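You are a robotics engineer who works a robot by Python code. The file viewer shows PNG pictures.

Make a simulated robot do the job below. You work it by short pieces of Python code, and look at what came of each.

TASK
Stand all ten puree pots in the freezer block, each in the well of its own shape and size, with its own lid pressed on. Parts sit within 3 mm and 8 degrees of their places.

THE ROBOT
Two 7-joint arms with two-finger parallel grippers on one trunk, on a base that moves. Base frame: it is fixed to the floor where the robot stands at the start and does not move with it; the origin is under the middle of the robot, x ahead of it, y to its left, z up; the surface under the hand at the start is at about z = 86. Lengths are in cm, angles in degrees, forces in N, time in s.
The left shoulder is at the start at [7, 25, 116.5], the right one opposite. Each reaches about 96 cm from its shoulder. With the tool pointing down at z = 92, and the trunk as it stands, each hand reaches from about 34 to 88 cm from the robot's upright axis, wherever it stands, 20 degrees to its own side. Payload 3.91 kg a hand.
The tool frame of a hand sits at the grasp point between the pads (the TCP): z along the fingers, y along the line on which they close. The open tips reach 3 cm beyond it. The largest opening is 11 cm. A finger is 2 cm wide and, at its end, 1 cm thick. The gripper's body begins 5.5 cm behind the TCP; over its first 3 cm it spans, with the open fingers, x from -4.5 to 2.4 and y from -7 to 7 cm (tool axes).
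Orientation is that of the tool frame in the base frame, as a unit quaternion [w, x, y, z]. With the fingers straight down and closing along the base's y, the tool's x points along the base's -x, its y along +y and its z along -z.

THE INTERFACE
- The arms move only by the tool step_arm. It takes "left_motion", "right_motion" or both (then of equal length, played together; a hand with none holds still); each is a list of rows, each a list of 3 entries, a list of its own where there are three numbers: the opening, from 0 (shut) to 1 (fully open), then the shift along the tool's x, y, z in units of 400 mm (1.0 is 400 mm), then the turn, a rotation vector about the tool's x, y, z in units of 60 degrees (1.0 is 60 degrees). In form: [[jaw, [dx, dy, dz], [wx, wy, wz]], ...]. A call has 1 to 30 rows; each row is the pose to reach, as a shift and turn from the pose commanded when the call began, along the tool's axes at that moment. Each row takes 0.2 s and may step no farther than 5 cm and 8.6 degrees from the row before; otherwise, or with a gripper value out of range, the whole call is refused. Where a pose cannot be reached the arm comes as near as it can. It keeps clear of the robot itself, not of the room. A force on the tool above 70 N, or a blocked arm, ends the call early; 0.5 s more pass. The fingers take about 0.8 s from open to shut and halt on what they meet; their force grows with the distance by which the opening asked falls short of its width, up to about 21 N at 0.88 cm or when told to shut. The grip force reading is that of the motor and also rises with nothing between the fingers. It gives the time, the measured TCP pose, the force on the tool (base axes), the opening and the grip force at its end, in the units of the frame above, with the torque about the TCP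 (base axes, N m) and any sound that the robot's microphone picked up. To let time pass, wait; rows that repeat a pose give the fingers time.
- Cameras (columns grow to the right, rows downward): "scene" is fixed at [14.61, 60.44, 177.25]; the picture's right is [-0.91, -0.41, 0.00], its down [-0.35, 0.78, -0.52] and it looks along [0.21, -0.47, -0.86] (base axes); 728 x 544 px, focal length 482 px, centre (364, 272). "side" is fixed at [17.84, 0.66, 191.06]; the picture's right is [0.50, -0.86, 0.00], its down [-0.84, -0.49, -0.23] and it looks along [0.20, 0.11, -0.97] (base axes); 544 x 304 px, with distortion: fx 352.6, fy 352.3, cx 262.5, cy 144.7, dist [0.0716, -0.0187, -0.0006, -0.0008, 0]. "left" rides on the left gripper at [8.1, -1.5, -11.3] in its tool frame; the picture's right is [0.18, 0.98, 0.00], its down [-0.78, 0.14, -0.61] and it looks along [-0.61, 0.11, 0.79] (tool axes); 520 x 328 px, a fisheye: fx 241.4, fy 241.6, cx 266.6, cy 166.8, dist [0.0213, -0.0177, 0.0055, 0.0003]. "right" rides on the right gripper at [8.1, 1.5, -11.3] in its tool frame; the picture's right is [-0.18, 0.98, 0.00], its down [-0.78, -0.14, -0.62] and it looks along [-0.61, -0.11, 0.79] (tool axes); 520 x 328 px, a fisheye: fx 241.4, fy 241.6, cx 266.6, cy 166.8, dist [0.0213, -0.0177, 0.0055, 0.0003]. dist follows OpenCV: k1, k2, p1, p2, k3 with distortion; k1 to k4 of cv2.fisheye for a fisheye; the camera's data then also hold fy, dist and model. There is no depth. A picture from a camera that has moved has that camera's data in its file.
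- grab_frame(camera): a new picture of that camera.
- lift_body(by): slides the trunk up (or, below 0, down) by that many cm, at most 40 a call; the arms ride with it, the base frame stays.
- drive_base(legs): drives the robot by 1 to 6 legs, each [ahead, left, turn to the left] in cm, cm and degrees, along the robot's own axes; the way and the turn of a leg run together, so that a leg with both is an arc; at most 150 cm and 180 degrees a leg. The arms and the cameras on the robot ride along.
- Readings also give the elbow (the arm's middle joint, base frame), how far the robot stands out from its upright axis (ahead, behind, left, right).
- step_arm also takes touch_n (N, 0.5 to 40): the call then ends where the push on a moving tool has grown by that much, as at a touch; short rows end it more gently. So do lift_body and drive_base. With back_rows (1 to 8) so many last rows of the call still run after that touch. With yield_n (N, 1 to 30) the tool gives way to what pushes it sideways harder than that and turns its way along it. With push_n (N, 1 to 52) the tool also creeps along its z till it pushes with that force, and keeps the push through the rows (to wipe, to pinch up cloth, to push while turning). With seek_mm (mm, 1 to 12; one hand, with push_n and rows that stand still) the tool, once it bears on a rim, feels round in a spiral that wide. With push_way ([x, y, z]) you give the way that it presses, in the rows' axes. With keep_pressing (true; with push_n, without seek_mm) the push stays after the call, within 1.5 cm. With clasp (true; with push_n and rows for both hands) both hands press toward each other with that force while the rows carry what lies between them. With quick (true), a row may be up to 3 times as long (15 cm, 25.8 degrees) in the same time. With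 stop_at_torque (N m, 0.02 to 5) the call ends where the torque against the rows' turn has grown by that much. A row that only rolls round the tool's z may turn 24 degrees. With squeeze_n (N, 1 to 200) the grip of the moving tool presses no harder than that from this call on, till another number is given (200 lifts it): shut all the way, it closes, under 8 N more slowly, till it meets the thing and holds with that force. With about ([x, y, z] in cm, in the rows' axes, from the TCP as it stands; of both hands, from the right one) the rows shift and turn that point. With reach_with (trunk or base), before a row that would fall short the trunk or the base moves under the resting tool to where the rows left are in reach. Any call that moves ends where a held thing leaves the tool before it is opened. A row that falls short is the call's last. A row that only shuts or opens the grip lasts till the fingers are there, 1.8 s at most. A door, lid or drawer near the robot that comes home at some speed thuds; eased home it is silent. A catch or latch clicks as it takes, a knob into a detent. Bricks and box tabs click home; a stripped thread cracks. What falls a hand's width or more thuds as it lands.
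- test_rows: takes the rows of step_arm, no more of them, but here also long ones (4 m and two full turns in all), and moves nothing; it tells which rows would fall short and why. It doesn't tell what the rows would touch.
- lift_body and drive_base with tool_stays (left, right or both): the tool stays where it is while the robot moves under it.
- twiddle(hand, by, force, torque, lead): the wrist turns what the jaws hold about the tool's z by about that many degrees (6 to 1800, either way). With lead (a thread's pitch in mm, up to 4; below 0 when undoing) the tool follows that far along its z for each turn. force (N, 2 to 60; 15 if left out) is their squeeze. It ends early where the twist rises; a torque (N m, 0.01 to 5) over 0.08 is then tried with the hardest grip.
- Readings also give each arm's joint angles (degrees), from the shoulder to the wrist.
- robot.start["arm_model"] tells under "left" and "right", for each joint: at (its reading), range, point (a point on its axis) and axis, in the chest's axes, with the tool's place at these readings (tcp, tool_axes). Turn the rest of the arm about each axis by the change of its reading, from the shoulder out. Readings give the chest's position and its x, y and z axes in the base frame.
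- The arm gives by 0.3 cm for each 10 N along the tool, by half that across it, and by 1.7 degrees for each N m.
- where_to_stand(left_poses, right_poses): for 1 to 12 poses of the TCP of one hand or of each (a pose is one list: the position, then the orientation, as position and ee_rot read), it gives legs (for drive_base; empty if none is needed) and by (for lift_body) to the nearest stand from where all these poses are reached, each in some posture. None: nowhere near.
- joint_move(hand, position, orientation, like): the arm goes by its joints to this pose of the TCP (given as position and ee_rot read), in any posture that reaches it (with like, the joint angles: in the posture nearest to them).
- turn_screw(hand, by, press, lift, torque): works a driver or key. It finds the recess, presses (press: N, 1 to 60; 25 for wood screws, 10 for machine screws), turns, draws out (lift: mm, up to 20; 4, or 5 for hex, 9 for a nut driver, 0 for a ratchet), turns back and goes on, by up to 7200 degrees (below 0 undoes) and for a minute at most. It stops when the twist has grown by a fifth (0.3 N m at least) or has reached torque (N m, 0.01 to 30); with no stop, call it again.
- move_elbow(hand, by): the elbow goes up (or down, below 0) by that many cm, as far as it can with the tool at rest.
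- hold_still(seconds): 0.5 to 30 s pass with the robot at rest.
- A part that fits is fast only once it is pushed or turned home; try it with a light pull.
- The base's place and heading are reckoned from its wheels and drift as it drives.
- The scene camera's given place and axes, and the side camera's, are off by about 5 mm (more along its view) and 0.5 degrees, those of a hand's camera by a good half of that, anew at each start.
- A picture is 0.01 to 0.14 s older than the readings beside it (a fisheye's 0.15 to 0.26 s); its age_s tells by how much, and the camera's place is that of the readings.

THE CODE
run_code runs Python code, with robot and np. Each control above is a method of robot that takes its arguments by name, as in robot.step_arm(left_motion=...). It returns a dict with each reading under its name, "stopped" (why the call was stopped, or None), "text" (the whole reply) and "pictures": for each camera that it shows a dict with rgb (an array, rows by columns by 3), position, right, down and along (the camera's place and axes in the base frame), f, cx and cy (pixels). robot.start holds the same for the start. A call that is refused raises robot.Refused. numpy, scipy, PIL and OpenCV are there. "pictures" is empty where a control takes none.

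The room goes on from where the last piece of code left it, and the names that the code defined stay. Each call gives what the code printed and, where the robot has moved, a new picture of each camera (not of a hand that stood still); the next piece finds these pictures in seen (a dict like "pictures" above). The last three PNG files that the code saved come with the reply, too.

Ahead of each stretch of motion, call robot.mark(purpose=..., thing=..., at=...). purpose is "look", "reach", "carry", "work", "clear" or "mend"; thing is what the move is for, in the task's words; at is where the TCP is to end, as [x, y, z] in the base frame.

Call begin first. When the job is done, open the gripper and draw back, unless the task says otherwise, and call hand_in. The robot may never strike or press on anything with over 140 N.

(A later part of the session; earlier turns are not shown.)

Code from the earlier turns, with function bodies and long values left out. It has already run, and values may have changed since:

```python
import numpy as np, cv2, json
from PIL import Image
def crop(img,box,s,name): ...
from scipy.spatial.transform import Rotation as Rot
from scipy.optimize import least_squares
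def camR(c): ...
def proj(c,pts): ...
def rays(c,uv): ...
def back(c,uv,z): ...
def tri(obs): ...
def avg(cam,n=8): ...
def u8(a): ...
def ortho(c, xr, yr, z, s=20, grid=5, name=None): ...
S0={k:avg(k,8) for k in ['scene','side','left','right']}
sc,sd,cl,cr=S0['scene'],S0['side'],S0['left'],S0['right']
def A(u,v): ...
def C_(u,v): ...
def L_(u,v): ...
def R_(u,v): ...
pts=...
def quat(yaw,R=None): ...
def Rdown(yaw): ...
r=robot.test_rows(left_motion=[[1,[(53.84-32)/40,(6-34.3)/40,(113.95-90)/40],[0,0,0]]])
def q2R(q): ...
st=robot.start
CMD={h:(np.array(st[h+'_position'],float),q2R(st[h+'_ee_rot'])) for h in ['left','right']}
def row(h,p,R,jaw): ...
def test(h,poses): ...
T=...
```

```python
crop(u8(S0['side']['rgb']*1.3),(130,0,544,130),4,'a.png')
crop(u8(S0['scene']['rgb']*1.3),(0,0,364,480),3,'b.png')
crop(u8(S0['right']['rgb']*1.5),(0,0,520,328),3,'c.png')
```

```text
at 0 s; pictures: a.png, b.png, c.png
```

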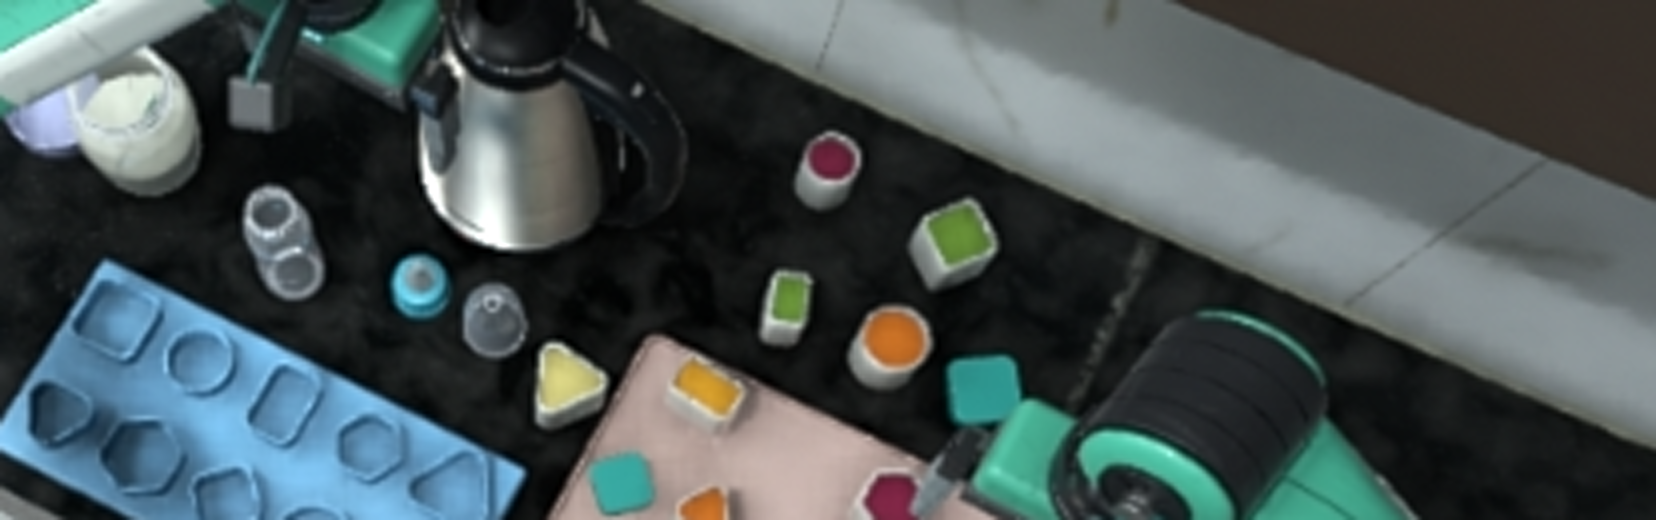

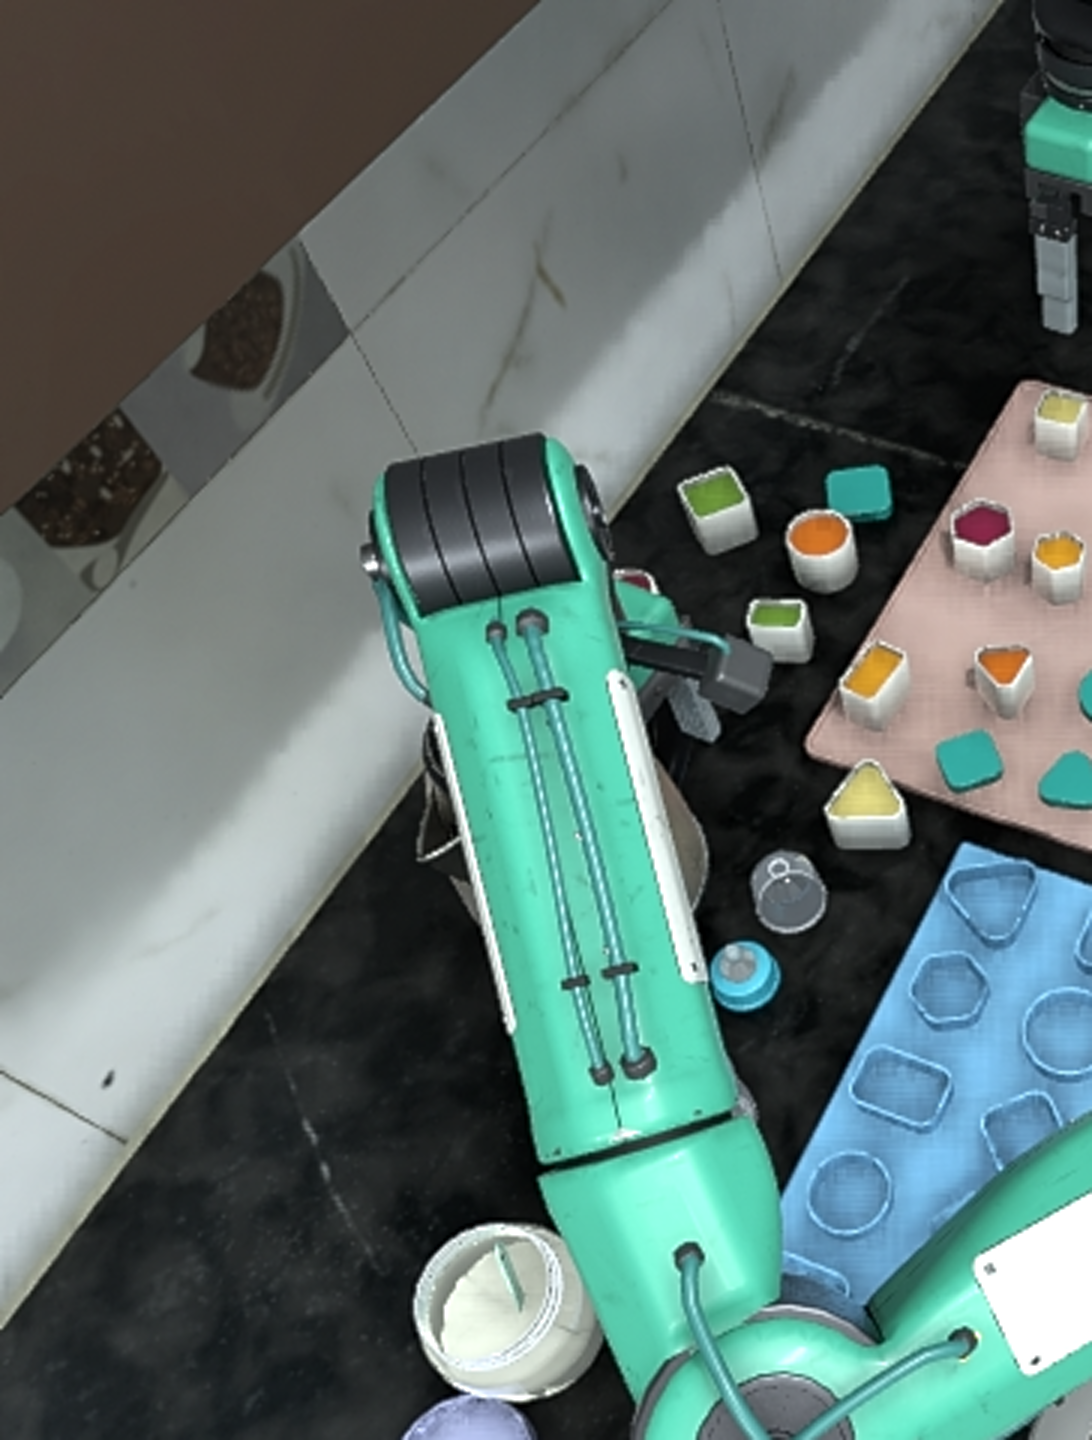

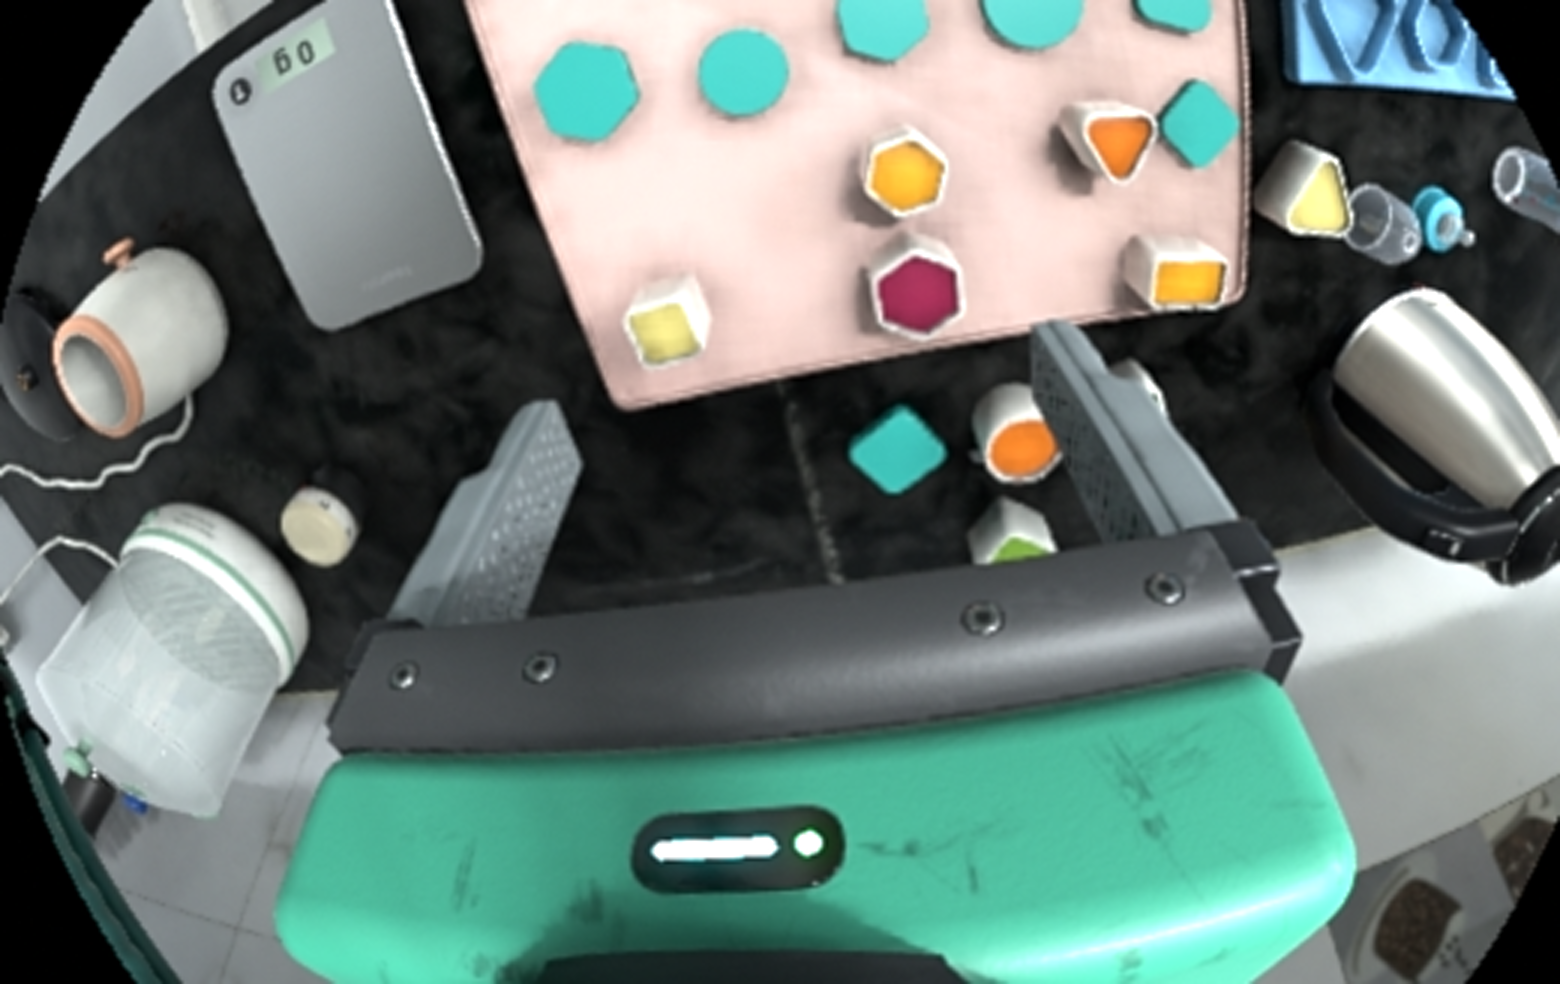

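```python
def D_(u,v): return np.array([130+u/4,v/4])
print('wall',back(sd,[D_(820,78),D_(1345,308)],86),back(sc,[L_(780,280),L_(130,1145)],86))
for z in [130,135,140,145,150,155]:
    print('cab',z,back(sd,[D_(1170,0),D_(1650,198)],z)[:,:2].round(1).tolist(),back(sc,[L_(540,0),L_(0,514)],z)[:,:2].round(1).tolist())
print('handle',tri([(sd,D_(640,90)),(cr,L_(1447,542))]))
print('spout',tri([(sc,L_(420,858)),(cl,L_(850,620))]))
print('bottle top',tri([(sd,D_(270,212)),(cl,L_(992,187))]))
print('cap top',tri([(sd,D_(492,302)),(cl,L_(616,186)),(cr,R_(1279,321))]))
print('teat top',tri([(sd,D_(417,268)),(cl,L_(752,188)),(cr,R_(1357,317))]))
print('jar top',tri([(sc,L_(492,1296)),(cl,L_(1246,322))]))
print('warmer top',tri([(sc,np.array([447,38.])),(cr,L_(97,376))]))
print('rndS',back(sd,[D_(832,157)],90.7))
print('handle outer',[back(sd,[D_(686,160)],z).round(1) for z in (95,100)])
AM=robot.start['arm_model']
def fk(h,q,full=False):
    m=AM[h]; R=np.eye(3); t=np.zeros(3); pts=[]; axs=[]
    for i in range(7):
        a=np.array(m['axis'][i]); a=a/np.linalg.norm(a); p=np.array(m['point'][i])
        pts.append(R@p+t); axs.append(R@a)
        Ri=Rot.from_rotvec(a*np.radians(q[i]-m['at'][i])).as_matrix()
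        t=t+R@(p-Ri@p); R=R@Ri
    P=R@np.array(m['tcp'])+t; Rt=R@np.array(m['tool_axes']).T
    return (P,Rt,np.array(pts),np.array(axs)) if full else (P,Rt)
def ik(h,p,R,q0,cz,w=0.01):
    lo,hi=np.array(AM[h]['range']).T
    pc=np.array(p)-[0.9,0.1,cz-0.6]
    def f(q):
        P,Rt=fk(h,q); return np.r_[P-pc,Rot.from_matrix(Rt@R.T).as_rotvec()*30,(q-q0)*w*0.1]
    s=least_squares(f,np.clip(q0,lo+1.01,hi-1.01),bounds=(lo+1,hi-1))
    return s.x,np.linalg.norm(s.fun[:6])
q0=np.array(AM['left']['at'])
for cz in [116.5,126.5,131.5,136.5]:
    print('chest',cz)
    for k,p in T.items():
        q,e=ik('left',p,Rdown(0),q0,cz)
        print('  ',k,round(e,1),q.round(0),(fk('left',q,True)[2][3]+[0,0,cz]).round(0))
```

```text
wall [[ 87.62922093  13.63314425  86.        ]
 [ 89.87019505 -31.21812329  86.        ]] [[ 89.37780911 -31.95368457  86.        ]
 [ 84.03724221  58.57186833  86.        ]]
cab 130 [[70.2, -4.4], [71.2, -27.4]] [[78.7, -2.8], [76.4, 40.1]]
cab 135 [[65.9, -4.0], [66.9, -25.1]] [[71.9, 3.9], [69.9, 42.2]]
cab 140 [[61.6, -3.6], [62.5, -22.8]] [[65.1, 10.6], [63.3, 44.4]]
cab 145 [[57.3, -3.1], [58.1, -20.5]] [[58.3, 17.3], [56.8, 46.5]]
cab 150 [[53.0, -2.7], [53.7, -18.2]] [[51.6, 24.0], [50.2, 48.7]]
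cab 155 [[48.8, -2.3], [49.4, -15.9]] [[44.8, 30.7], [43.7, 50.8]]
handle (array([ 68.17844234,  21.6543556 , 104.34198699]), [array([-1.12,  0.96]), array([-0.73,  2.01])])
spout (array([ 67.16160673,  38.89825493, 104.66291066]), [array([-0.4 , -0.66]), array([ 0.52, -0.92])])
bottle top (array([50.24744773, 40.84637602, 98.77793943]), [array([ 0.04, -0.01]), array([ 0.08, -0.04])])
cap top (array([54.89883749, 25.56731627, 90.65109788]), [array([0.05, 1.65]), array([1.02, 0.12]), array([0.72, 2.18])])
teat top (array([54.46669745, 32.07408251, 90.35377463]), [array([-0.13,  1.7 ]), array([0.38, 2.02]), array([0.57, 0.91])])
jar top (array([53.23808177, 57.11559796, 94.74131222]), [array([-2.33, -0.63]), array([-0.  , -2.55])])
warmer top (array([ 44.5743104 , -59.50784023,  98.18104069]), [array([-0.19,  1.43]), array([-1.19,  1.25])])
rndS [[78.9832246   9.06611748 90.7       ]]
handle outer [array([[70.8, 18. , 95. ]]), array([[ 68. ,  17.1, 100. ]])]
chest 116.5
   w_rectS 2.3 [  99.   51. -112.  143.   84.  -77.   91.] [ 33.  55. 120.]
   w_rectS_hi 2.3 [ 111.   53. -101.  143.  105.  -84.   88.] [ 31.  56. 125.]
   w_rndL 2.9 [ 108.   68. -120.  143.   87.  -77.   74.] [ 23.  61. 121.]
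   w_sqS 1.7 [ 105.   88. -115.  143.   84.  -84.   55.] [ 10.  65. 117.]
   w_triS 0.0 [ 79. 108. -89. 133.  86. -81.  25.] [ -4.  64. 119.]
   w_triS_hi 0.0 [ 89. 108. -78. 132.  98. -98.  25.] [ -4.  64. 117.]
   w_sqL 0.0 [ 75.  94. -82. 121.  87. -83.  27.] [  6.  65. 117.]
   w_triL 0.0 [ 68.  52. -74. 134.  80. -98.  79.] [ 31.  55. 108.]
   l_rectL 0.0 [  62.   27.  -80.  138.   71. -106.  106.] [ 39.  41. 100.]
   l_rectS 0.0 [  65.    4.  -83.  119.   71. -106.  111.] [ 43.  26. 100.]
   l_triL 0.0 [  67.   -6.  -85.  107.   70. -103.  110.] [ 43.  19. 102.]
   l_hexL 0.0 [ 72. -14. -85.  85.  72. -98.  97.] [ 43.  13. 105.]
   p_sqS 0.0 [ 78. -14. -83.  64.  75. -94.  76.] [ 44.  13. 109.]
   p_sqL 0.0 [ 82.  -5. -81.  34.  78. -89.  38.] [ 46.  19. 112.]
   p_rndS 0.0 [ 81.   9. -79.  47.  77. -91.  37.] [ 46.  29. 111.]
   p_rndS_hi 0.0 [ 87.   9. -78.  48.  80. -97.  38.] [ 46.  29. 115.]
   l_sqL 0.0 [ 78.  -5. -82.  51.  75. -90.  55.] [ 45.  19. 109.]
chest 126.5
   w_rectS 0.0 [ 51.  54. -82. 142.  58. -92.  85.] [ 26.  56. 111.]
   w_rectS_hi 2.3 [  99.   51. -112.  143.   84.  -77.   91.] [ 33.  55. 130.]
   w_rndL 0.0 [ 56.  70. -85. 143.  61. -83.  75.] [ 20.  62. 118.]
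   w_sqS 0.0 [ 59.  85. -89. 141.  64. -74.  60.] [ 11.  65. 124.]
   w_triS 0.0 [ 68. 103. -98. 129.  75. -65.  29.] [  0.  64. 129.]
   w_triS_hi 0.0 [ 79. 108. -89. 133.  86. -81.  25.] [ -4.  64. 129.]
   w_sqL 0.0 [ 65.  91. -89. 118.  79. -69.  29.] [  8.  65. 126.]
   w_triL 0.0 [ 58.  52. -79. 129.  66. -91.  75.] [ 29.  55. 113.]
   l_rectL 0.0 [  50.   29.  -85.  132.   54. -100.   98.] [ 34.  43. 104.]
   l_rectS 0.0 [  54.    7.  -88.  115.   56. -101.  104.] [ 39.  28. 103.]
   l_triL 0.0 [ 56.  -4. -90. 102.  58. -99. 104.] [ 40.  20. 105.]
   l_hexL 0.0 [ 63. -14. -89.  80.  63. -92.  93.] [ 41.  13. 109.]
   p_sqS 0.0 [ 69. -15. -87.  59.  69. -87.  74.] [ 42.  13. 113.]
   p_sqL 0.0 [ 75. -10. -83.  23.  76. -81.  33.] [ 44.  16. 117.]
   p_rndS 0.0 [ 74.   6. -82.  40.  75. -82.  34.] [ 45.  27. 116.]
   p_rndS_hi 0.0 [ 80.   9. -80.  47.  77. -90.  37.] [ 46.  29. 120.]
   l_sqL 0.0 [ 71.  -8. -85.  43.  72. -82.  52.] [ 44.  17. 114.]
chest 131.5
   w_rectS 0.0 [ 46.  53. -85. 137.  50. -88.  83.] [ 25.  56. 114.]
   w_rectS_hi 1.1 [  81.   53. -104.  143.   71.  -82.   92.] [ 32.  56. 127.]
   w_rndL 0.0 [ 49.  68. -86. 139.  54. -79.  74.] [ 19.  61. 121.]
   w_sqS 0.0 [ 53.  81. -92. 137.  57. -69.  62.] [ 13.  64. 127.]
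   w_triS 0.0 [  62.   98. -100.  125.   70.  -58.   32.] [  3.  65. 133.]
   w_triS_hi 0.0 [ 74. 106. -94. 131.  80. -73.  27.] [ -2.  64. 134.]
   w_sqL 0.0 [ 60.  87. -91. 114.  75. -63.  30.] [ 10.  65. 130.]
   w_triL 0.0 [ 53.  51. -82. 126.  60. -86.  74.] [ 28.  55. 116.]
   l_rectL 0.0 [ 46.  30. -88. 127.  48. -96.  94.] [ 32.  43. 107.]
   l_rectS 0.0 [ 50.   8. -91. 111.  51. -98. 100.] [ 37.  28. 106.]
   l_triL 0.0 [ 52.  -4. -92.  99.  53. -96. 101.] [ 38.  20. 107.]
   l_hexL 0.0 [ 58. -14. -92.  76.  59. -89.  91.] [ 39.  13. 112.]
   p_sqS 0.0 [ 65. -16. -89.  54.  66. -83.  71.] [ 41.  12. 116.]
   p_sqL 0.3 [ 73. -18. -83.   6.  76. -75.  24.] [ 42.  11. 121.]
   p_rndS 0.0 [ 71.   3. -83.  33.  75. -78.  31.] [ 45.  25. 119.]
   p_rndS_hi 0.0 [ 77.   8. -81.  44.  76. -86.  36.] [ 46.  28. 123.]
   l_sqL 0.0 [ 68. -11. -86.  36.  71. -77.  48.] [ 43.  16. 117.]
chest 136.5
   w_rectS 0.0 [ 42.  52. -88. 131.  45. -83.  81.] [ 24.  55. 117.]
   w_rectS_hi 0.0 [ 51.  54. -82. 142.  58. -92.  85.] [ 26.  56. 121.]
   w_rndL 0.0 [ 44.  65. -88. 133.  48. -75.  73.] [ 20.  60. 123.]
   w_sqS 0.0 [ 47.  78. -93. 131.  51. -65.  63.] [ 14.  64. 129.]
   w_triS 0.0 [  56.   93. -101.  120.   65.  -51.   36.] [  6.  65. 136.]
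   w_triS_hi 0.0 [ 68. 103. -98. 129.  75. -65.  29.] [  0.  64. 139.]
   w_sqL 0.0 [ 55.  84. -92. 110.  72. -58.  32.] [ 12.  64. 133.]
   w_triL 0.0 [ 49.  50. -84. 121.  55. -82.  72.] [ 27.  54. 119.]
   l_rectL 0.0 [ 42.  30. -90. 122.  42. -91.  91.] [ 30.  43. 110.]
   l_rectS 0.0 [ 46.   8. -93. 106.  46. -93.  97.] [ 35.  29. 109.]
   l_triL 0.0 [ 48.  -3. -94.  94.  48. -92.  98.] [ 36.  21. 110.]
   l_hexL 0.0 [ 54. -14. -94.  71.  56. -84.  88.] [ 38.  13. 114.]
   p_sqS 0.0 [ 62. -18. -91.  48.  65. -78.  68.] [ 40.  11. 119.]
   p_sqL 1.6 [ 69. -17. -85.   6.  76. -70.  24.] [ 42.  11. 123.]
   p_rndS 0.0 [ 68.  -3. -83.  20.  75. -73.  24.] [ 44.  21. 122.]
   p_rndS_hi 0.0 [ 74.   6. -82.  39.  75. -81.  33.] [ 45.  27. 126.]
   l_sqL 0.0 [ 65. -16. -87.  24.  71. -72.  42.] [ 41.  12. 121.]
at 0 s; pictures: none, as the robot has not moved
```

```python
from scipy.spatial.transform import Slerp
from scipy.ndimage import gaussian_filter1d
JAW={'left':1.0,'right':1.0}
CMD['left']=(np.array([53.84,34.3,113.95]),Rdown(0)); CMD['right']=(np.array([48.24,-13.28,116.21]),Rdown(0))
YAW={'left':0.0,'right':0.0}
def yaw_of(R,ref=0):
    y=np.degrees(np.arctan2(-R[1,0]-R[0,1],-R[0,0]+R[1,1])); return ref+(y-ref+180)%360-180
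def tilt_of(R):
    y=yaw_of(R); return Rot.from_matrix(R@Rdown(y).T).as_rotvec(degrees=True)[:2]
def Rof(yaw,tx=0,ty=0): return Rot.from_rotvec([tx,ty,0],degrees=True).as_matrix()@Rdown(yaw)
def plan(h,wps,v=4.2,w=8.0,blend=4.0,n=None,ramp=2.5):
    # wps: [x,y,z,yaw,opening_cm or None,(tx,ty)]
    p0,R0=CMD[h]; W=[np.r_[p0,yaw_of(R0,YAW[h]),JAW[h],tilt_of(R0)]]
    for a in wps:
        j=W[-1][4] if len(a)<5 or a[4] is None else a[4]/11.
        W.append(np.r_[a[:4],j,a[5:7] if len(a)>5 else [0,0]].astype(float))
    pts=[W[0]]
    for i in range(1,len(W)):
        if i<len(W)-1:
            l0=np.linalg.norm(W[i][:3]-W[i-1][:3])+1e-9; l1=np.linalg.norm(W[i+1][:3]-W[i][:3])+1e-9
            a=W[i]+(W[i-1]-W[i])*min(.5,blend/l0); b=W[i]+(W[i+1]-W[i])*min(.5,blend/l1)
            for t in np.linspace(0,1,15): pts.append((1-t)**2*a+2*t*(1-t)*W[i]+t*t*b)
        else: pts.append(W[i])
    pts=np.array(pts); d=np.diff(pts,axis=0)
    s=np.r_[0,np.cumsum(np.maximum(np.linalg.norm(d[:,:3],axis=1)/v,np.abs(d[:,3])/w)+1e-9)]; L=s[-1]
    Tt=L+ramp if L>ramp else 2*np.sqrt(L*ramp); ta=min(ramp,Tt/2); vm=L/(Tt-ta)
    N=n or max(2,int(np.ceil(Tt))); t=np.arange(1,N+1)/N*Tt
    u=np.where(t<ta,.5*vm*t*t/ta,np.where(t>Tt-ta,L-.5*vm*(Tt-t)**2/ta,vm*(t-ta/2)))
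    return np.stack([np.interp(u,s,pts[:,k]) for k in range(7)],1)
LAST=None; LOG=[]
def show(r,h='left'):
    R=q2R(r[h+'_ee_rot'])
    print('t',r['time_s'],'pos',r[h+'_position'],'yaw %.2f'%yaw_of(R,YAW[h]),'tilt',tilt_of(R).round(2),'| cmd',CMD[h][0].round(2),'%.2f'%YAW[h],'| F',r[h+'_ft_force'],'M',r[h+'_torque'],'w',r[h+'_grip_width'],'gf',r[h+'_finger_force'])
    print('   q',r[h+'_joint angles'],'elbow',r[h+'_elbow'],'chest',r.get('chest position'),'stopped',r['stopped'])
    ex={k:v for k,v in r.items() if k not in robot.start}
    if ex: print('   extra',ex)
def play(paths,**kw):
    global LAST
    args={h+'_motion':[row(h,a[:3],Rof(a[3],a[5],a[6]),np.clip(a[4],0,1)) for a in p] for h,p in paths.items()}
    r=robot.step_arm(**args,**kw); LAST=r; LOG.append({k:v for k,v in r.items() if k!='pictures'})
    for h,p in paths.items():
        a=p[-1]; CMD[h]=(a[:3].copy(),Rof(a[3],a[5],a[6])); YAW[h]=a[3]; JAW[h]=a[4]
        show(r,h)
    return r
def check(paths):
    return robot.test_rows(**{h+'_motion':[row(h,a[:3],Rof(a[3],a[5],a[6]),np.clip(a[4],0,1)) for a in p] for h,p in paths.items()})['text']
VIEWS=[]
def snap(tag,cam='left',n=4):
    c=avg(cam,n); c['cam']=cam; c['tag']=tag
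    if cam in('left','right'):
        c['tp']=np.array(LAST[cam+'_position']); c['tR']=q2R(LAST[cam+'_ee_rot']); c['w']=LAST[cam+'_grip_width']
    VIEWS.append(c); c['id']=len(VIEWS)-1; return c
for k in ['scene','side','left','right']:
    c=S0[k]; c['cam']=k; c['tag']='start'
    if k in('left','right'): c['tp']=np.array(st[k+'_position']); c['tR']=q2R(st[k+'_ee_rot']); c['w']=11.0
    VIEWS.append(c); c['id']=len(VIEWS)-1
pl=plan('left',[[51.8,17.7,100,88,7.5]])
pr=plan('right',[[37,-43,111,0]],n=len(pl))
tx=check({'left':pl,'right':pr}); print(len(pl),tx)
if tx.startswith('every'):
    robot.mark(purpose='reach',thing='large triangular puree pot',at=[51.8,17.7,100])
    r=play({'left':pl,'right':pr}); print(r['text'])
    for k in ['left','right','scene','side']: snap('hover_triL',k,6)
    crop(u8(VIEWS[4]['rgb']),(0,0,520,240),3,'a.png')
```

```text
14 every row is in reach
t 4.2 pos [51.63, 17.77, 100.24] yaw 88.06 tilt [ 0.24 -0.09] | cmd [ 51.8  17.7 100. ] 88.00 | F [-0.3, -0.5, -0.5] M [-0.03, 0.04, 0.01] w 7.44 gf 0.1
   q [89.2, 44.7, -84.0, 115.0, 91.4, -95.3, 158.2] elbow [36.65, 51.84, 116.16] chest [0.27, -0.07, 116.03] stopped None
   extra {"left joints allow a turn about the tool's z of": [330.0, -10.0], "right joints allow a turn about the tool's z of": [310.0, -30.0]}
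t 4.2 pos [36.8, -43.15, 111.12] yaw 0.11 tilt [-0.    0.11] | cmd [ 37. -43. 111.] 0.00 | F [0.2, -1.3, 0.4] M [0.0, -0.02, -0.02] w 11.02 gf 0.0
   q [101.2, 88.9, -75.4, 128.1, -73.3, 109.9, -137.9] elbow [9.74, -65.28, 117.32] chest [0.27, -0.07, 116.03] stopped None
   extra {"left joints allow a turn about the tool's z of": [330.0, -10.0], "right joints allow a turn about the tool's z of": [310.0, -30.0]}
time_s: 4.2
left_position: [51.63, 17.77, 100.24]
left_ee_rot: [0.002, -0.695, 0.719, 0.001]
left_ft_force: [-0.3, -0.5, -0.5]
left_torque: [-0.03, 0.04, 0.01]
left_grip_width: 7.44
left_finger_force: 0.1
left_joint angles: [89.2, 44.7, -84.0, 115.0, 91.4, -95.3, 158.2]
left_elbow: [36.65, 51.84, 116.16]
right_position: [36.8, -43.15, 111.12]
right_ee_rot: [-0.001, -0.001, 1.0, 0.0]
right_ft_force: [0.2, -1.3, 0.4]
right_torque: [0.0, -0.02, -0.02]
right_grip_width: 11.02
right_finger_force: 0.0
right_joint angles: [101.2, 88.9, -75.4, 128.1, -73.3, 109.9, -137.9]
right_elbow: [9.74, -65.28, 117.32]
left joints allow a turn about the tool's z of: [330.0, -10.0]
right joints allow a turn about the tool's z of: [310.0, -30.0]
trunk travel left (down, up): [-60.0, 34.0]
robot x, y, heading: [0.05, 0.19, -0.2]
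stands out: [57.2, 29.0, 58.9, 72.4]
chest position: [0.27, -0.07, 116.03]
chest axes: [[1.0, 0.0, -0.0028], [0.0, 1.0, 0.0007], [0.0028, -0.0007, 1.0]]
at 4 s; pictures: scene, right, left, side, a.png
```

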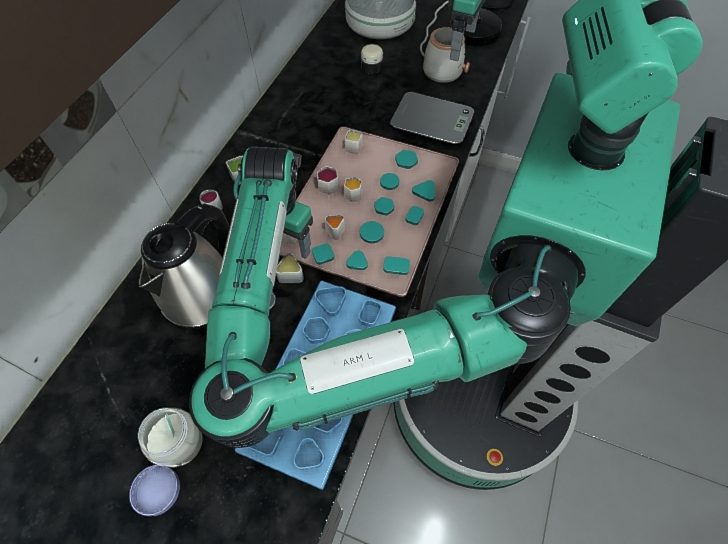

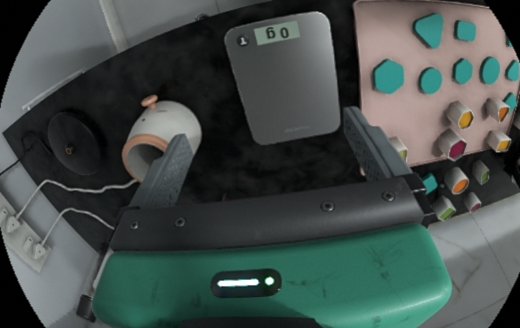

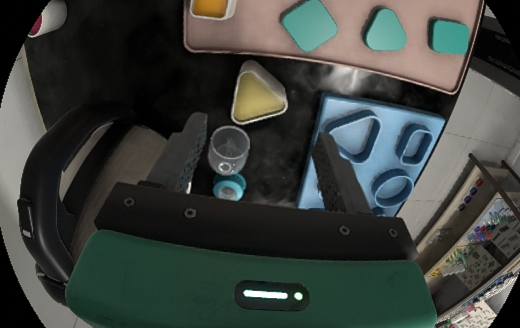

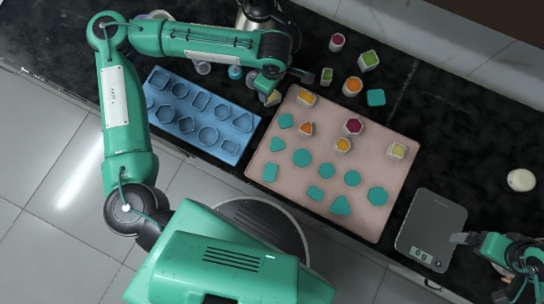

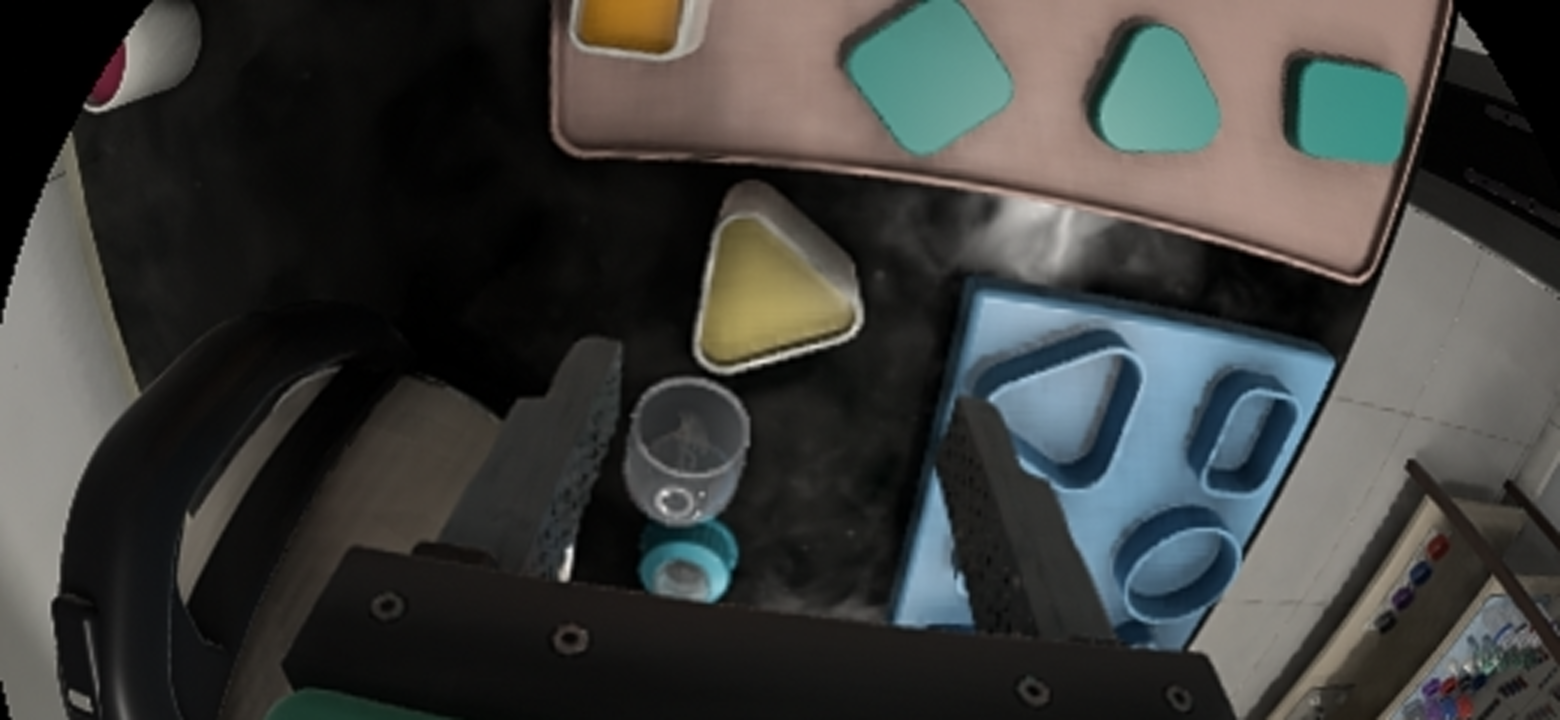

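```python
crop(u8(VIEWS[4]['rgb']*1.2),(215,50,455,215),6,'a.png')
crop(u8(VIEWS[4]['rgb']*1.2),(180,0,490,70),5,'b.png')
ortho(VIEWS[1],(24,48),(14,57),88.3,35,name='c.png');
for v in VIEWS:
    if 'tp' in v: print(v['cam'],v['tR'].T@(v['position']-v['tp']), (camR(v)@v['tR']).round(4).tolist())
```

```text
left [  8.15  -1.46 -11.38] [[0.1799, 0.9837, 0.0011], [-0.7761, 0.1427, -0.6143], [-0.6044, 0.1096, 0.7891]]
right [  8.07999278   1.2636136  -11.25639362] [[-0.1822, 0.9832, -0.0007], [-0.7747, -0.144, -0.6157], [-0.6055, -0.1116, 0.788]]
left [  8.07211538  -1.34127547 -11.16274757] [[0.1775, 0.9841, -0.0022], [-0.7753, 0.1384, -0.6164], [-0.6063, 0.1111, 0.7874]]
right [  7.95000824   1.30588001 -11.29411999] [[-0.1794, 0.9838, -0.0001], [-0.7757, -0.1415, -0.6151], [-0.6052, -0.1103, 0.7885]]
at 4 s; pictures: a.png, b.png, c.png
```

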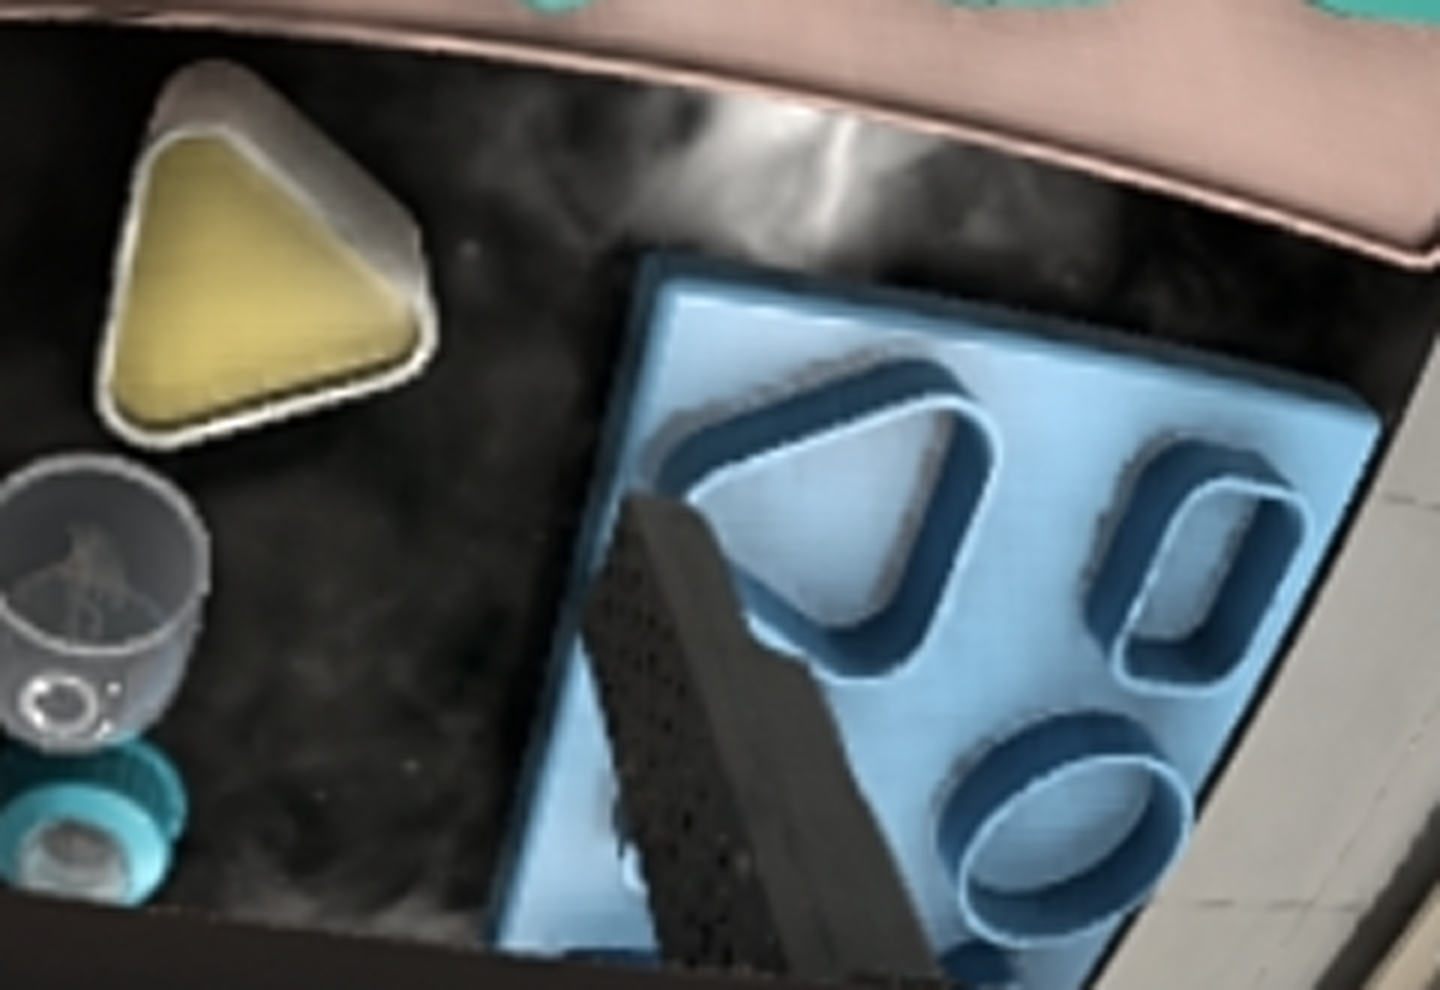

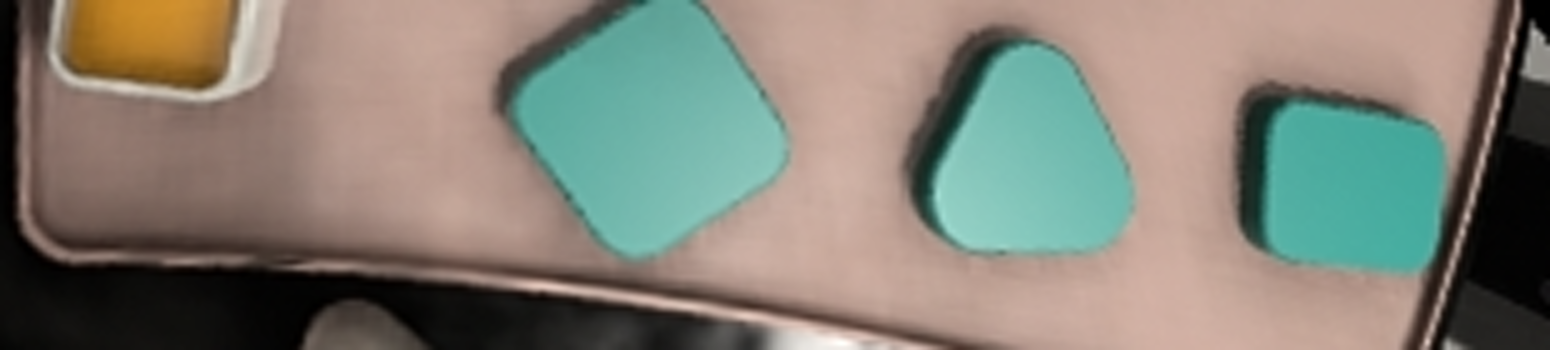

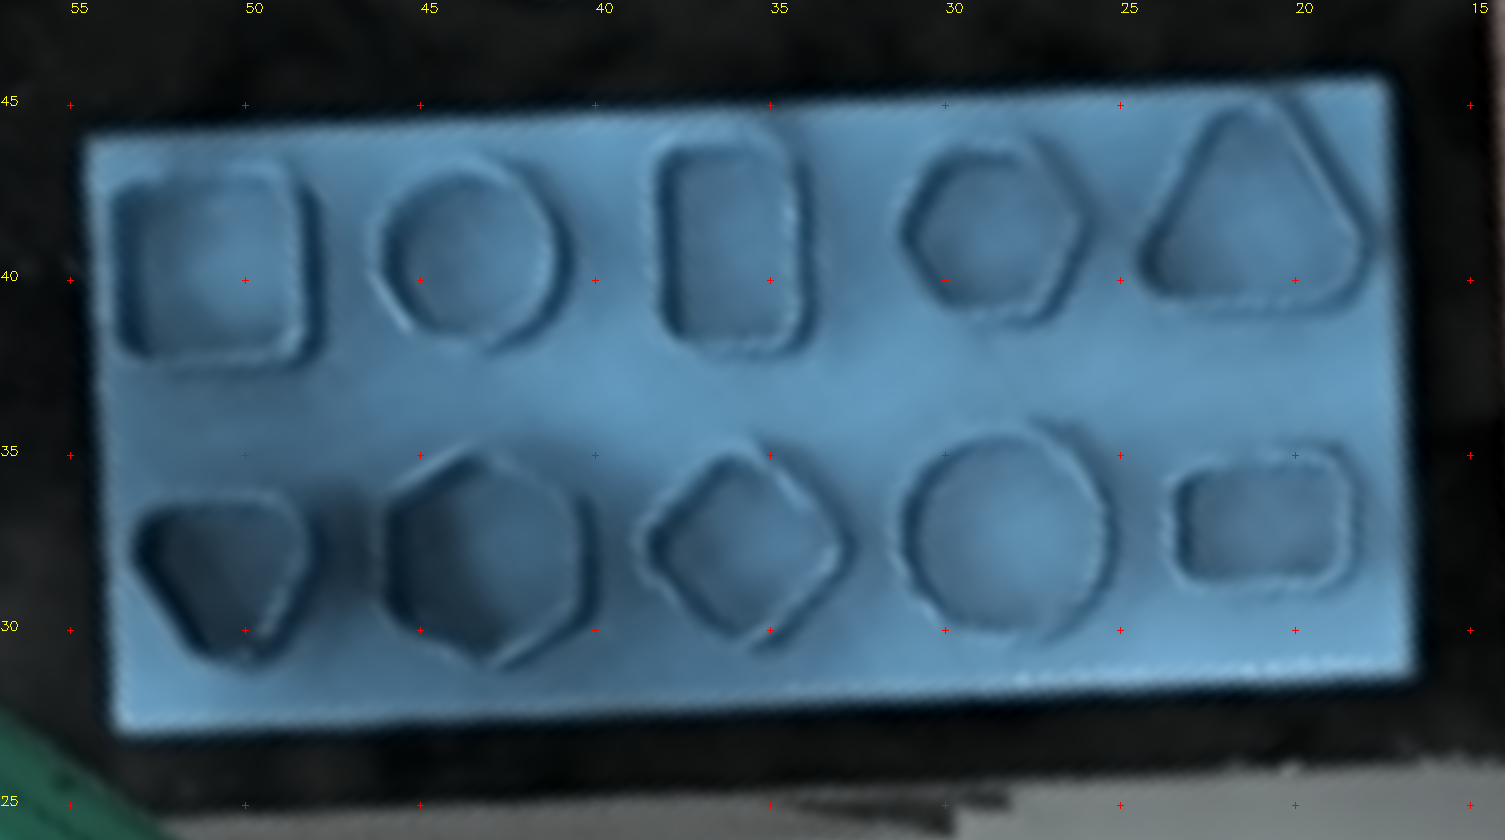

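```python
from scipy.special import erf
from scipy.ndimage import map_coordinates
NAMES=['triL','triS','rectL','rectS','hexL','hexS','sqL','sqS','rndL','rndS']
NS={'tri':3,'rect':4,'sq':4,'hex':6,'rnd':0}
PV={}; PRI={}
def par(k,v,s): PV[k]=float(v); PRI[k]=(float(v),float(s))
for k,(a,b) in dict(triL=(1.9,0),triS=(1.55,0),rectL=(2.6,1.65),rectS=(2.1,1.35),hexL=(2.35,0),hexS=(1.95,0),sqL=(2.25,0),sqS=(1.8,0),rndL=(2.5,0),rndS=(2.0,0)).items():
    par(k+'.a',a,.3); par(k+'.b',b,.3); par(k+'.r',.65,.15)
for k,v,s in [('z0',86,.5),('tray',.25,.2),('ph',4.5,.5),('lh',.9,.2),('bz',.9,.3),('wh',1.5,.4),('pw',.16,.03),('ww',.2,.04),('wc',.2,.1),('lo',.35,.15)]: par(k,v,s)
OBJ={}
def addobj(key,typ,shape,x,y,th,on,s=1.0):
    OBJ[key]=dict(typ=typ,shape=shape,on=on); par(key+'.x',x,s); par(key+'.y',y,s); par(key+'.t',th,15)
for k,v in dict(triL=(52,17.6,-2,'c'),triS=(48.2,3.3,60,'t'),rectL=(56.7,8,87,'t'),rectS=(66,6.2,15,'c'),hexL=(55.7,-8.4,25,'t'),hexS=(49,-8,20,'t'),sqL=(77,-2.3,40,'c'),sqS=(55.3,-22.6,5,'t'),rndL=(67.4,-2.4,0,'c'),rndS=(77.8,8.4,0,'c')).items(): addobj('p_'+k,'pot',k,*v)
for k,v in dict(sqS=(47.8,10.1,45,'t'),triS=(40,8.7,102,'t'),rndL=(40.4,.1,0,'t'),hexS=(40.8,-8,30,'t'),rndS=(42.6,-15.6,0,'t'),hexL=(41.5,-24.1,25,'t'),rectL=(31.7,6.1,15,'t'),rectS=(33,-8.4,90,'t'),triL=(33.5,-16.4,84,'t'),sqL=(68.4,-10.5,35,'c')).items(): addobj('l_'+k,'lid',k,*v)
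WELL=dict(triL=(.5,-2,60),hexS=(.5,-1,0),rectL=(.5,0,0),rndS=(.5,1,0),sqL=(.5,2,0),rectS=(-.5,-2,90),rndL=(-.5,-1,0),sqS=(-.5,0,45),hexL=(-.5,1,30),triS=(-.5,2,0))
par('B0.x',35.6,1);par('B0.y',35,1);par('B0.t',2.4,2);par('px',8.6,.3);par('py',7.45,.2)
for k in WELL:
    OBJ['w_'+k]=dict(typ='well',shape=k,on='b'); par('w_'+k+'.x',0,.02);par('w_'+k+'.y',0,.02);par('w_'+k+'.t',0,.5)
for cam,s in [('scene',1),('side',1),('left',.6),('right',.6)]:
    for i in range(6): par('%s.%d'%(cam,i),0,s*(.5 if i!=2 else .8))
MOUNT={'left':(np.array([8.1,-1.45,-11.28]),Rot.from_matrix(np.array([[0.179,0.984,0],[-0.7757,0.141,-0.6153],[-0.6053,0.110,0.7883]])).as_matrix()),
       'right':(np.array([8.05,1.4,-11.28]),Rot.from_matrix(np.array([[-0.180,0.984,0],[-0.7755,-0.142,-0.6153],[-0.6053,-0.1105,0.7883]])).as_matrix())}
def rv(a): return cv2.Rodrigues(np.radians(np.array(a,float)))[0]
def regview(v,blk='B0'):
    v['blk']=blk
    if 'tp' in v:
        m,M=MOUNT[v['cam']]; Rc=Rot.from_matrix(camR(v).T@M)
        v['R0']=Rot.concatenate([Rc,Rot.from_matrix(v['tR'])]).mean().as_matrix()
        v['p0']=.5*(v['tp']+v['position']-v['R0']@m)
        for i in range(6): par('v%d.%d'%(v['id'],i),0,.09 if i<3 else .13)
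def toolpose(v,P=PV):
    d=[P['v%d.%d'%(v['id'],i)] for i in range(6)]
    return v['p0']+d[:3],rv(d[3:])@v['R0']
def camof(v,P=PV):
    c={k:v[k] for k in('f','cx','cy','fy','dist','model') if k in v}
    d=[P['%s.%d'%(v['cam'],i)] for i in range(6)]
    if 'tp' in v:
        p,R=toolpose(v,P); m,M=MOUNT[v['cam']]; pos=p+R@m; Rc=M@R.T
    else: pos=v['position']; Rc=camR(v)
    c['position']=pos+Rc.T@d[:3]; Rc=rv(d[3:])@Rc
    c['right'],c['down'],c['along']=Rc; return c
def outline(shape,P=PV):
    kind=shape[:-1]; n=NS[kind]; a=P[shape+'.a']
    if n==0:
        t=np.arange(48)*2*np.pi/48; N=np.c_[np.cos(t),np.sin(t)]; return a*N,N
    r=P[shape+'.r']; ns,na={3:(10,6),4:(8,4),6:(6,2)}[n]
    if kind=='rect': b=P[shape+'.b']; V=np.array([[a-r,b-r],[r-a,b-r],[r-a,r-b],[a-r,r-b]])
    else:
        t=(np.arange(n)+.5)*2*np.pi/n; V=(a-r)/np.cos(np.pi/n)*np.c_[np.cos(t),np.sin(t)]
    f=np.r_[(np.arange(ns)+.5)/ns,np.ones(na)][None,:,None]; g=np.r_[np.zeros(ns),(np.arange(na)+.5)/na]
    C=(np.roll(V,1,0)[:,None]*(1-f)+V[:,None]*f).reshape(-1,2); t=((np.arange(n)[:,None]+g)*2*np.pi/n).ravel()
    N=np.c_[np.cos(t),np.sin(t)]; return C+r*N,N
def frame(key,v,P=PV):
    # origin at the bottom centre, axes, height, outer offset, wall width
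    o=OBJ[key]; s=o['shape']; typ=o['typ']
    H,off,w={'pot':lambda:(P['ph'],0,P['pw']),'lid':lambda:(P['lh'],P['lo'],0),'well':lambda:(P['wh'],P['wc']+P['ww'],P['ww'])}[typ]()
    x,y,t=P[key+'.x'],P[key+'.y'],P[key+'.t']
    if o['on']=='hand':
        p,R=toolpose(v,P); R=R@np.diag([-1.,1,-1])
        return p+R@[x,y,P[key+'.z']],R@rv([P[key+'.u'],P[key+'.v'],0])@rv([0,0,t]),H,off,w
    if o['on'] in('b','pot'):
        B=v['blk']; i,j,t0=WELL[s]; Rb=rv([0,0,P[B+'.t']]); z=P['z0']+P['bz']; R=rv([0,0,t+t0])
        if o['on']=='pot': z=z+P[key+'.z']; R=rv([P[key+'.u'],P[key+'.v'],0])@R
        return np.array([P[B+'.x'],P[B+'.y'],z])+Rb@[i*P['px']+x,j*P['py']+y,0],Rb@R,H,off,w
    return np.array([x,y,P['z0']+(P['tray'] if o['on']=='t' else 0)]),rv([0,0,t]),H,off,w
def curve(key,v,which,P=PV,extra=0):
    o,R,H,off,w=frame(key,v,P); C,N=outline(OBJ[key]['shape'],P)
    d,z={'rim':(off-w/2,H),'top':(off,H),'bot':(off,0),'itop':(off-w,H),'ibot':(off-w,0)}[which]
    return o+np.c_[C+(d+extra)*N,np.full(len(C),z)]@R.T,np.c_[N,np.zeros(len(C))]@R.T
STATE=[k for k in OBJ]
for v in VIEWS: regview(v); v['objs']=list(STATE)
def overlay(v,box=None,s=4,name='a.png',gain=1.15,keys=None,pts=True,lines=True):
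    h,w=v['rgb'].shape[:2]; x0,y0,x1,y1=box or (0,0,w,h); c=camof(v)
    im=cv2.resize(u8(v['rgb'][y0:y1,x0:x1]*gain),None,fx=s,fy=s,interpolation=cv2.INTER_CUBIC)
    tf=lambda uv:np.round(((uv-[x0,y0]+.5)*s-.5)*16).astype(np.int32)
    for k in (keys or v['objs']) if lines else []:
        for wh in (['top','bot'] if OBJ[k]['typ']=='lid' else ['rim','bot']):
            X,N=curve(k,v,wh)
            if ((X-c['position'])@c['along']).min()<1: continue
            uv=tf(proj(c,X)); ok=np.ones(len(X),bool) if wh!='bot' else ((c['position']-X)*N).sum(1)>0
            for i in range(len(X)):
                if ok[i] and ok[i-1]: cv2.line(im,tuple(uv[i].tolist()),tuple(uv[i-1].tolist()),(255,0,0) if wh!='bot' else (255,0,255),1,cv2.LINE_AA,4)
    if pts:
        for (vid,k,wh),m in MEAS.items():
            if vid==v['id']:
                for p in tf(m['uv']): cv2.circle(im,tuple(p.tolist()),24,(255,255,0),-1,cv2.LINE_AA,4)
    if name: Image.fromarray(im).save(name)
    return im
MEAS={}
# coarse camera corrections from the clicked centres
def f(x):
    P=dict(PV)
    for j,cam in enumerate(['scene','side','left','right']):
        for i in range(6): P['%s.%d'%(cam,i)]=x[j*6+i]
    cs={id(v):camof(v,P) for v in VIEWS[:4]}; res=[x[:24]/np.array([PRI['%s.%d'%(cam,i)][1] for cam in ['scene','side','left','right'] for i in range(6)])]
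    for j,(k,o) in enumerate(pts.items()):
        for c,uv in o: res.append((proj(cs[id(c)],x[24+3*j:27+3*j])-uv)/.5)
    return np.concatenate(res)
s=least_squares(f,np.r_[np.zeros(24),np.concatenate([tri(o)[0] for o in pts.values()])])
print(s.x[:24].reshape(4,6).round(2),np.std(s.fun[24:])*.5)
for j,cam in enumerate(['scene','side','left','right']):
    for i in range(6): PV['%s.%d'%(cam,i)]=s.x[j*6+i]
for j,k in enumerate(pts):
    p=s.x[24+3*j:27+3*j]; print(k,p.round(2)); kk=k[0]+k[3:]; PV[kk+'.x'],PV[kk+'.y']=p[:2]
overlay(VIEWS[4],(170,0,490,220),5,'a.png');overlay(VIEWS[0],(210,110,470,420),4,'b.png');overlay(VIEWS[1],(120,20,430,250),5,'c.png');
```

```text
[[-0.33 -0.14  0.06  0.26  0.11 -0.48]
 [ 0.    0.25 -0.23  0.33 -0.01 -0.08]
 [ 0.04 -0.2   0.05 -0.13 -0.21  0.07]
 [ 0.05  0.14 -0.07  0.26  0.09  0.05]] 0.21832599585278786
lid_sqS [48.19 10.29 86.93]
lid_sqL [ 69.01 -10.47  86.53]
lid_hexL [ 41.67 -24.27  86.75]
lid_rndS [ 42.78 -15.61  86.78]
pot_rectL [56.96  8.05 90.42]
pot_hexS [49.25 -8.15 90.44]
pot_hexL [55.96 -8.29 90.52]
pot_rndL [67.69 -2.41 90.02]
pot_triS [48.39  3.43 90.39]
pot_triL [52.35 17.74 90.  ]
pot_sqL [77.68 -2.62 90.24]
pot_rectS [66.6   6.05 90.06]
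pot_sqS [ 55.82 -22.81  90.27]
at 4 s; pictures: a.png, b.png, c.png
```

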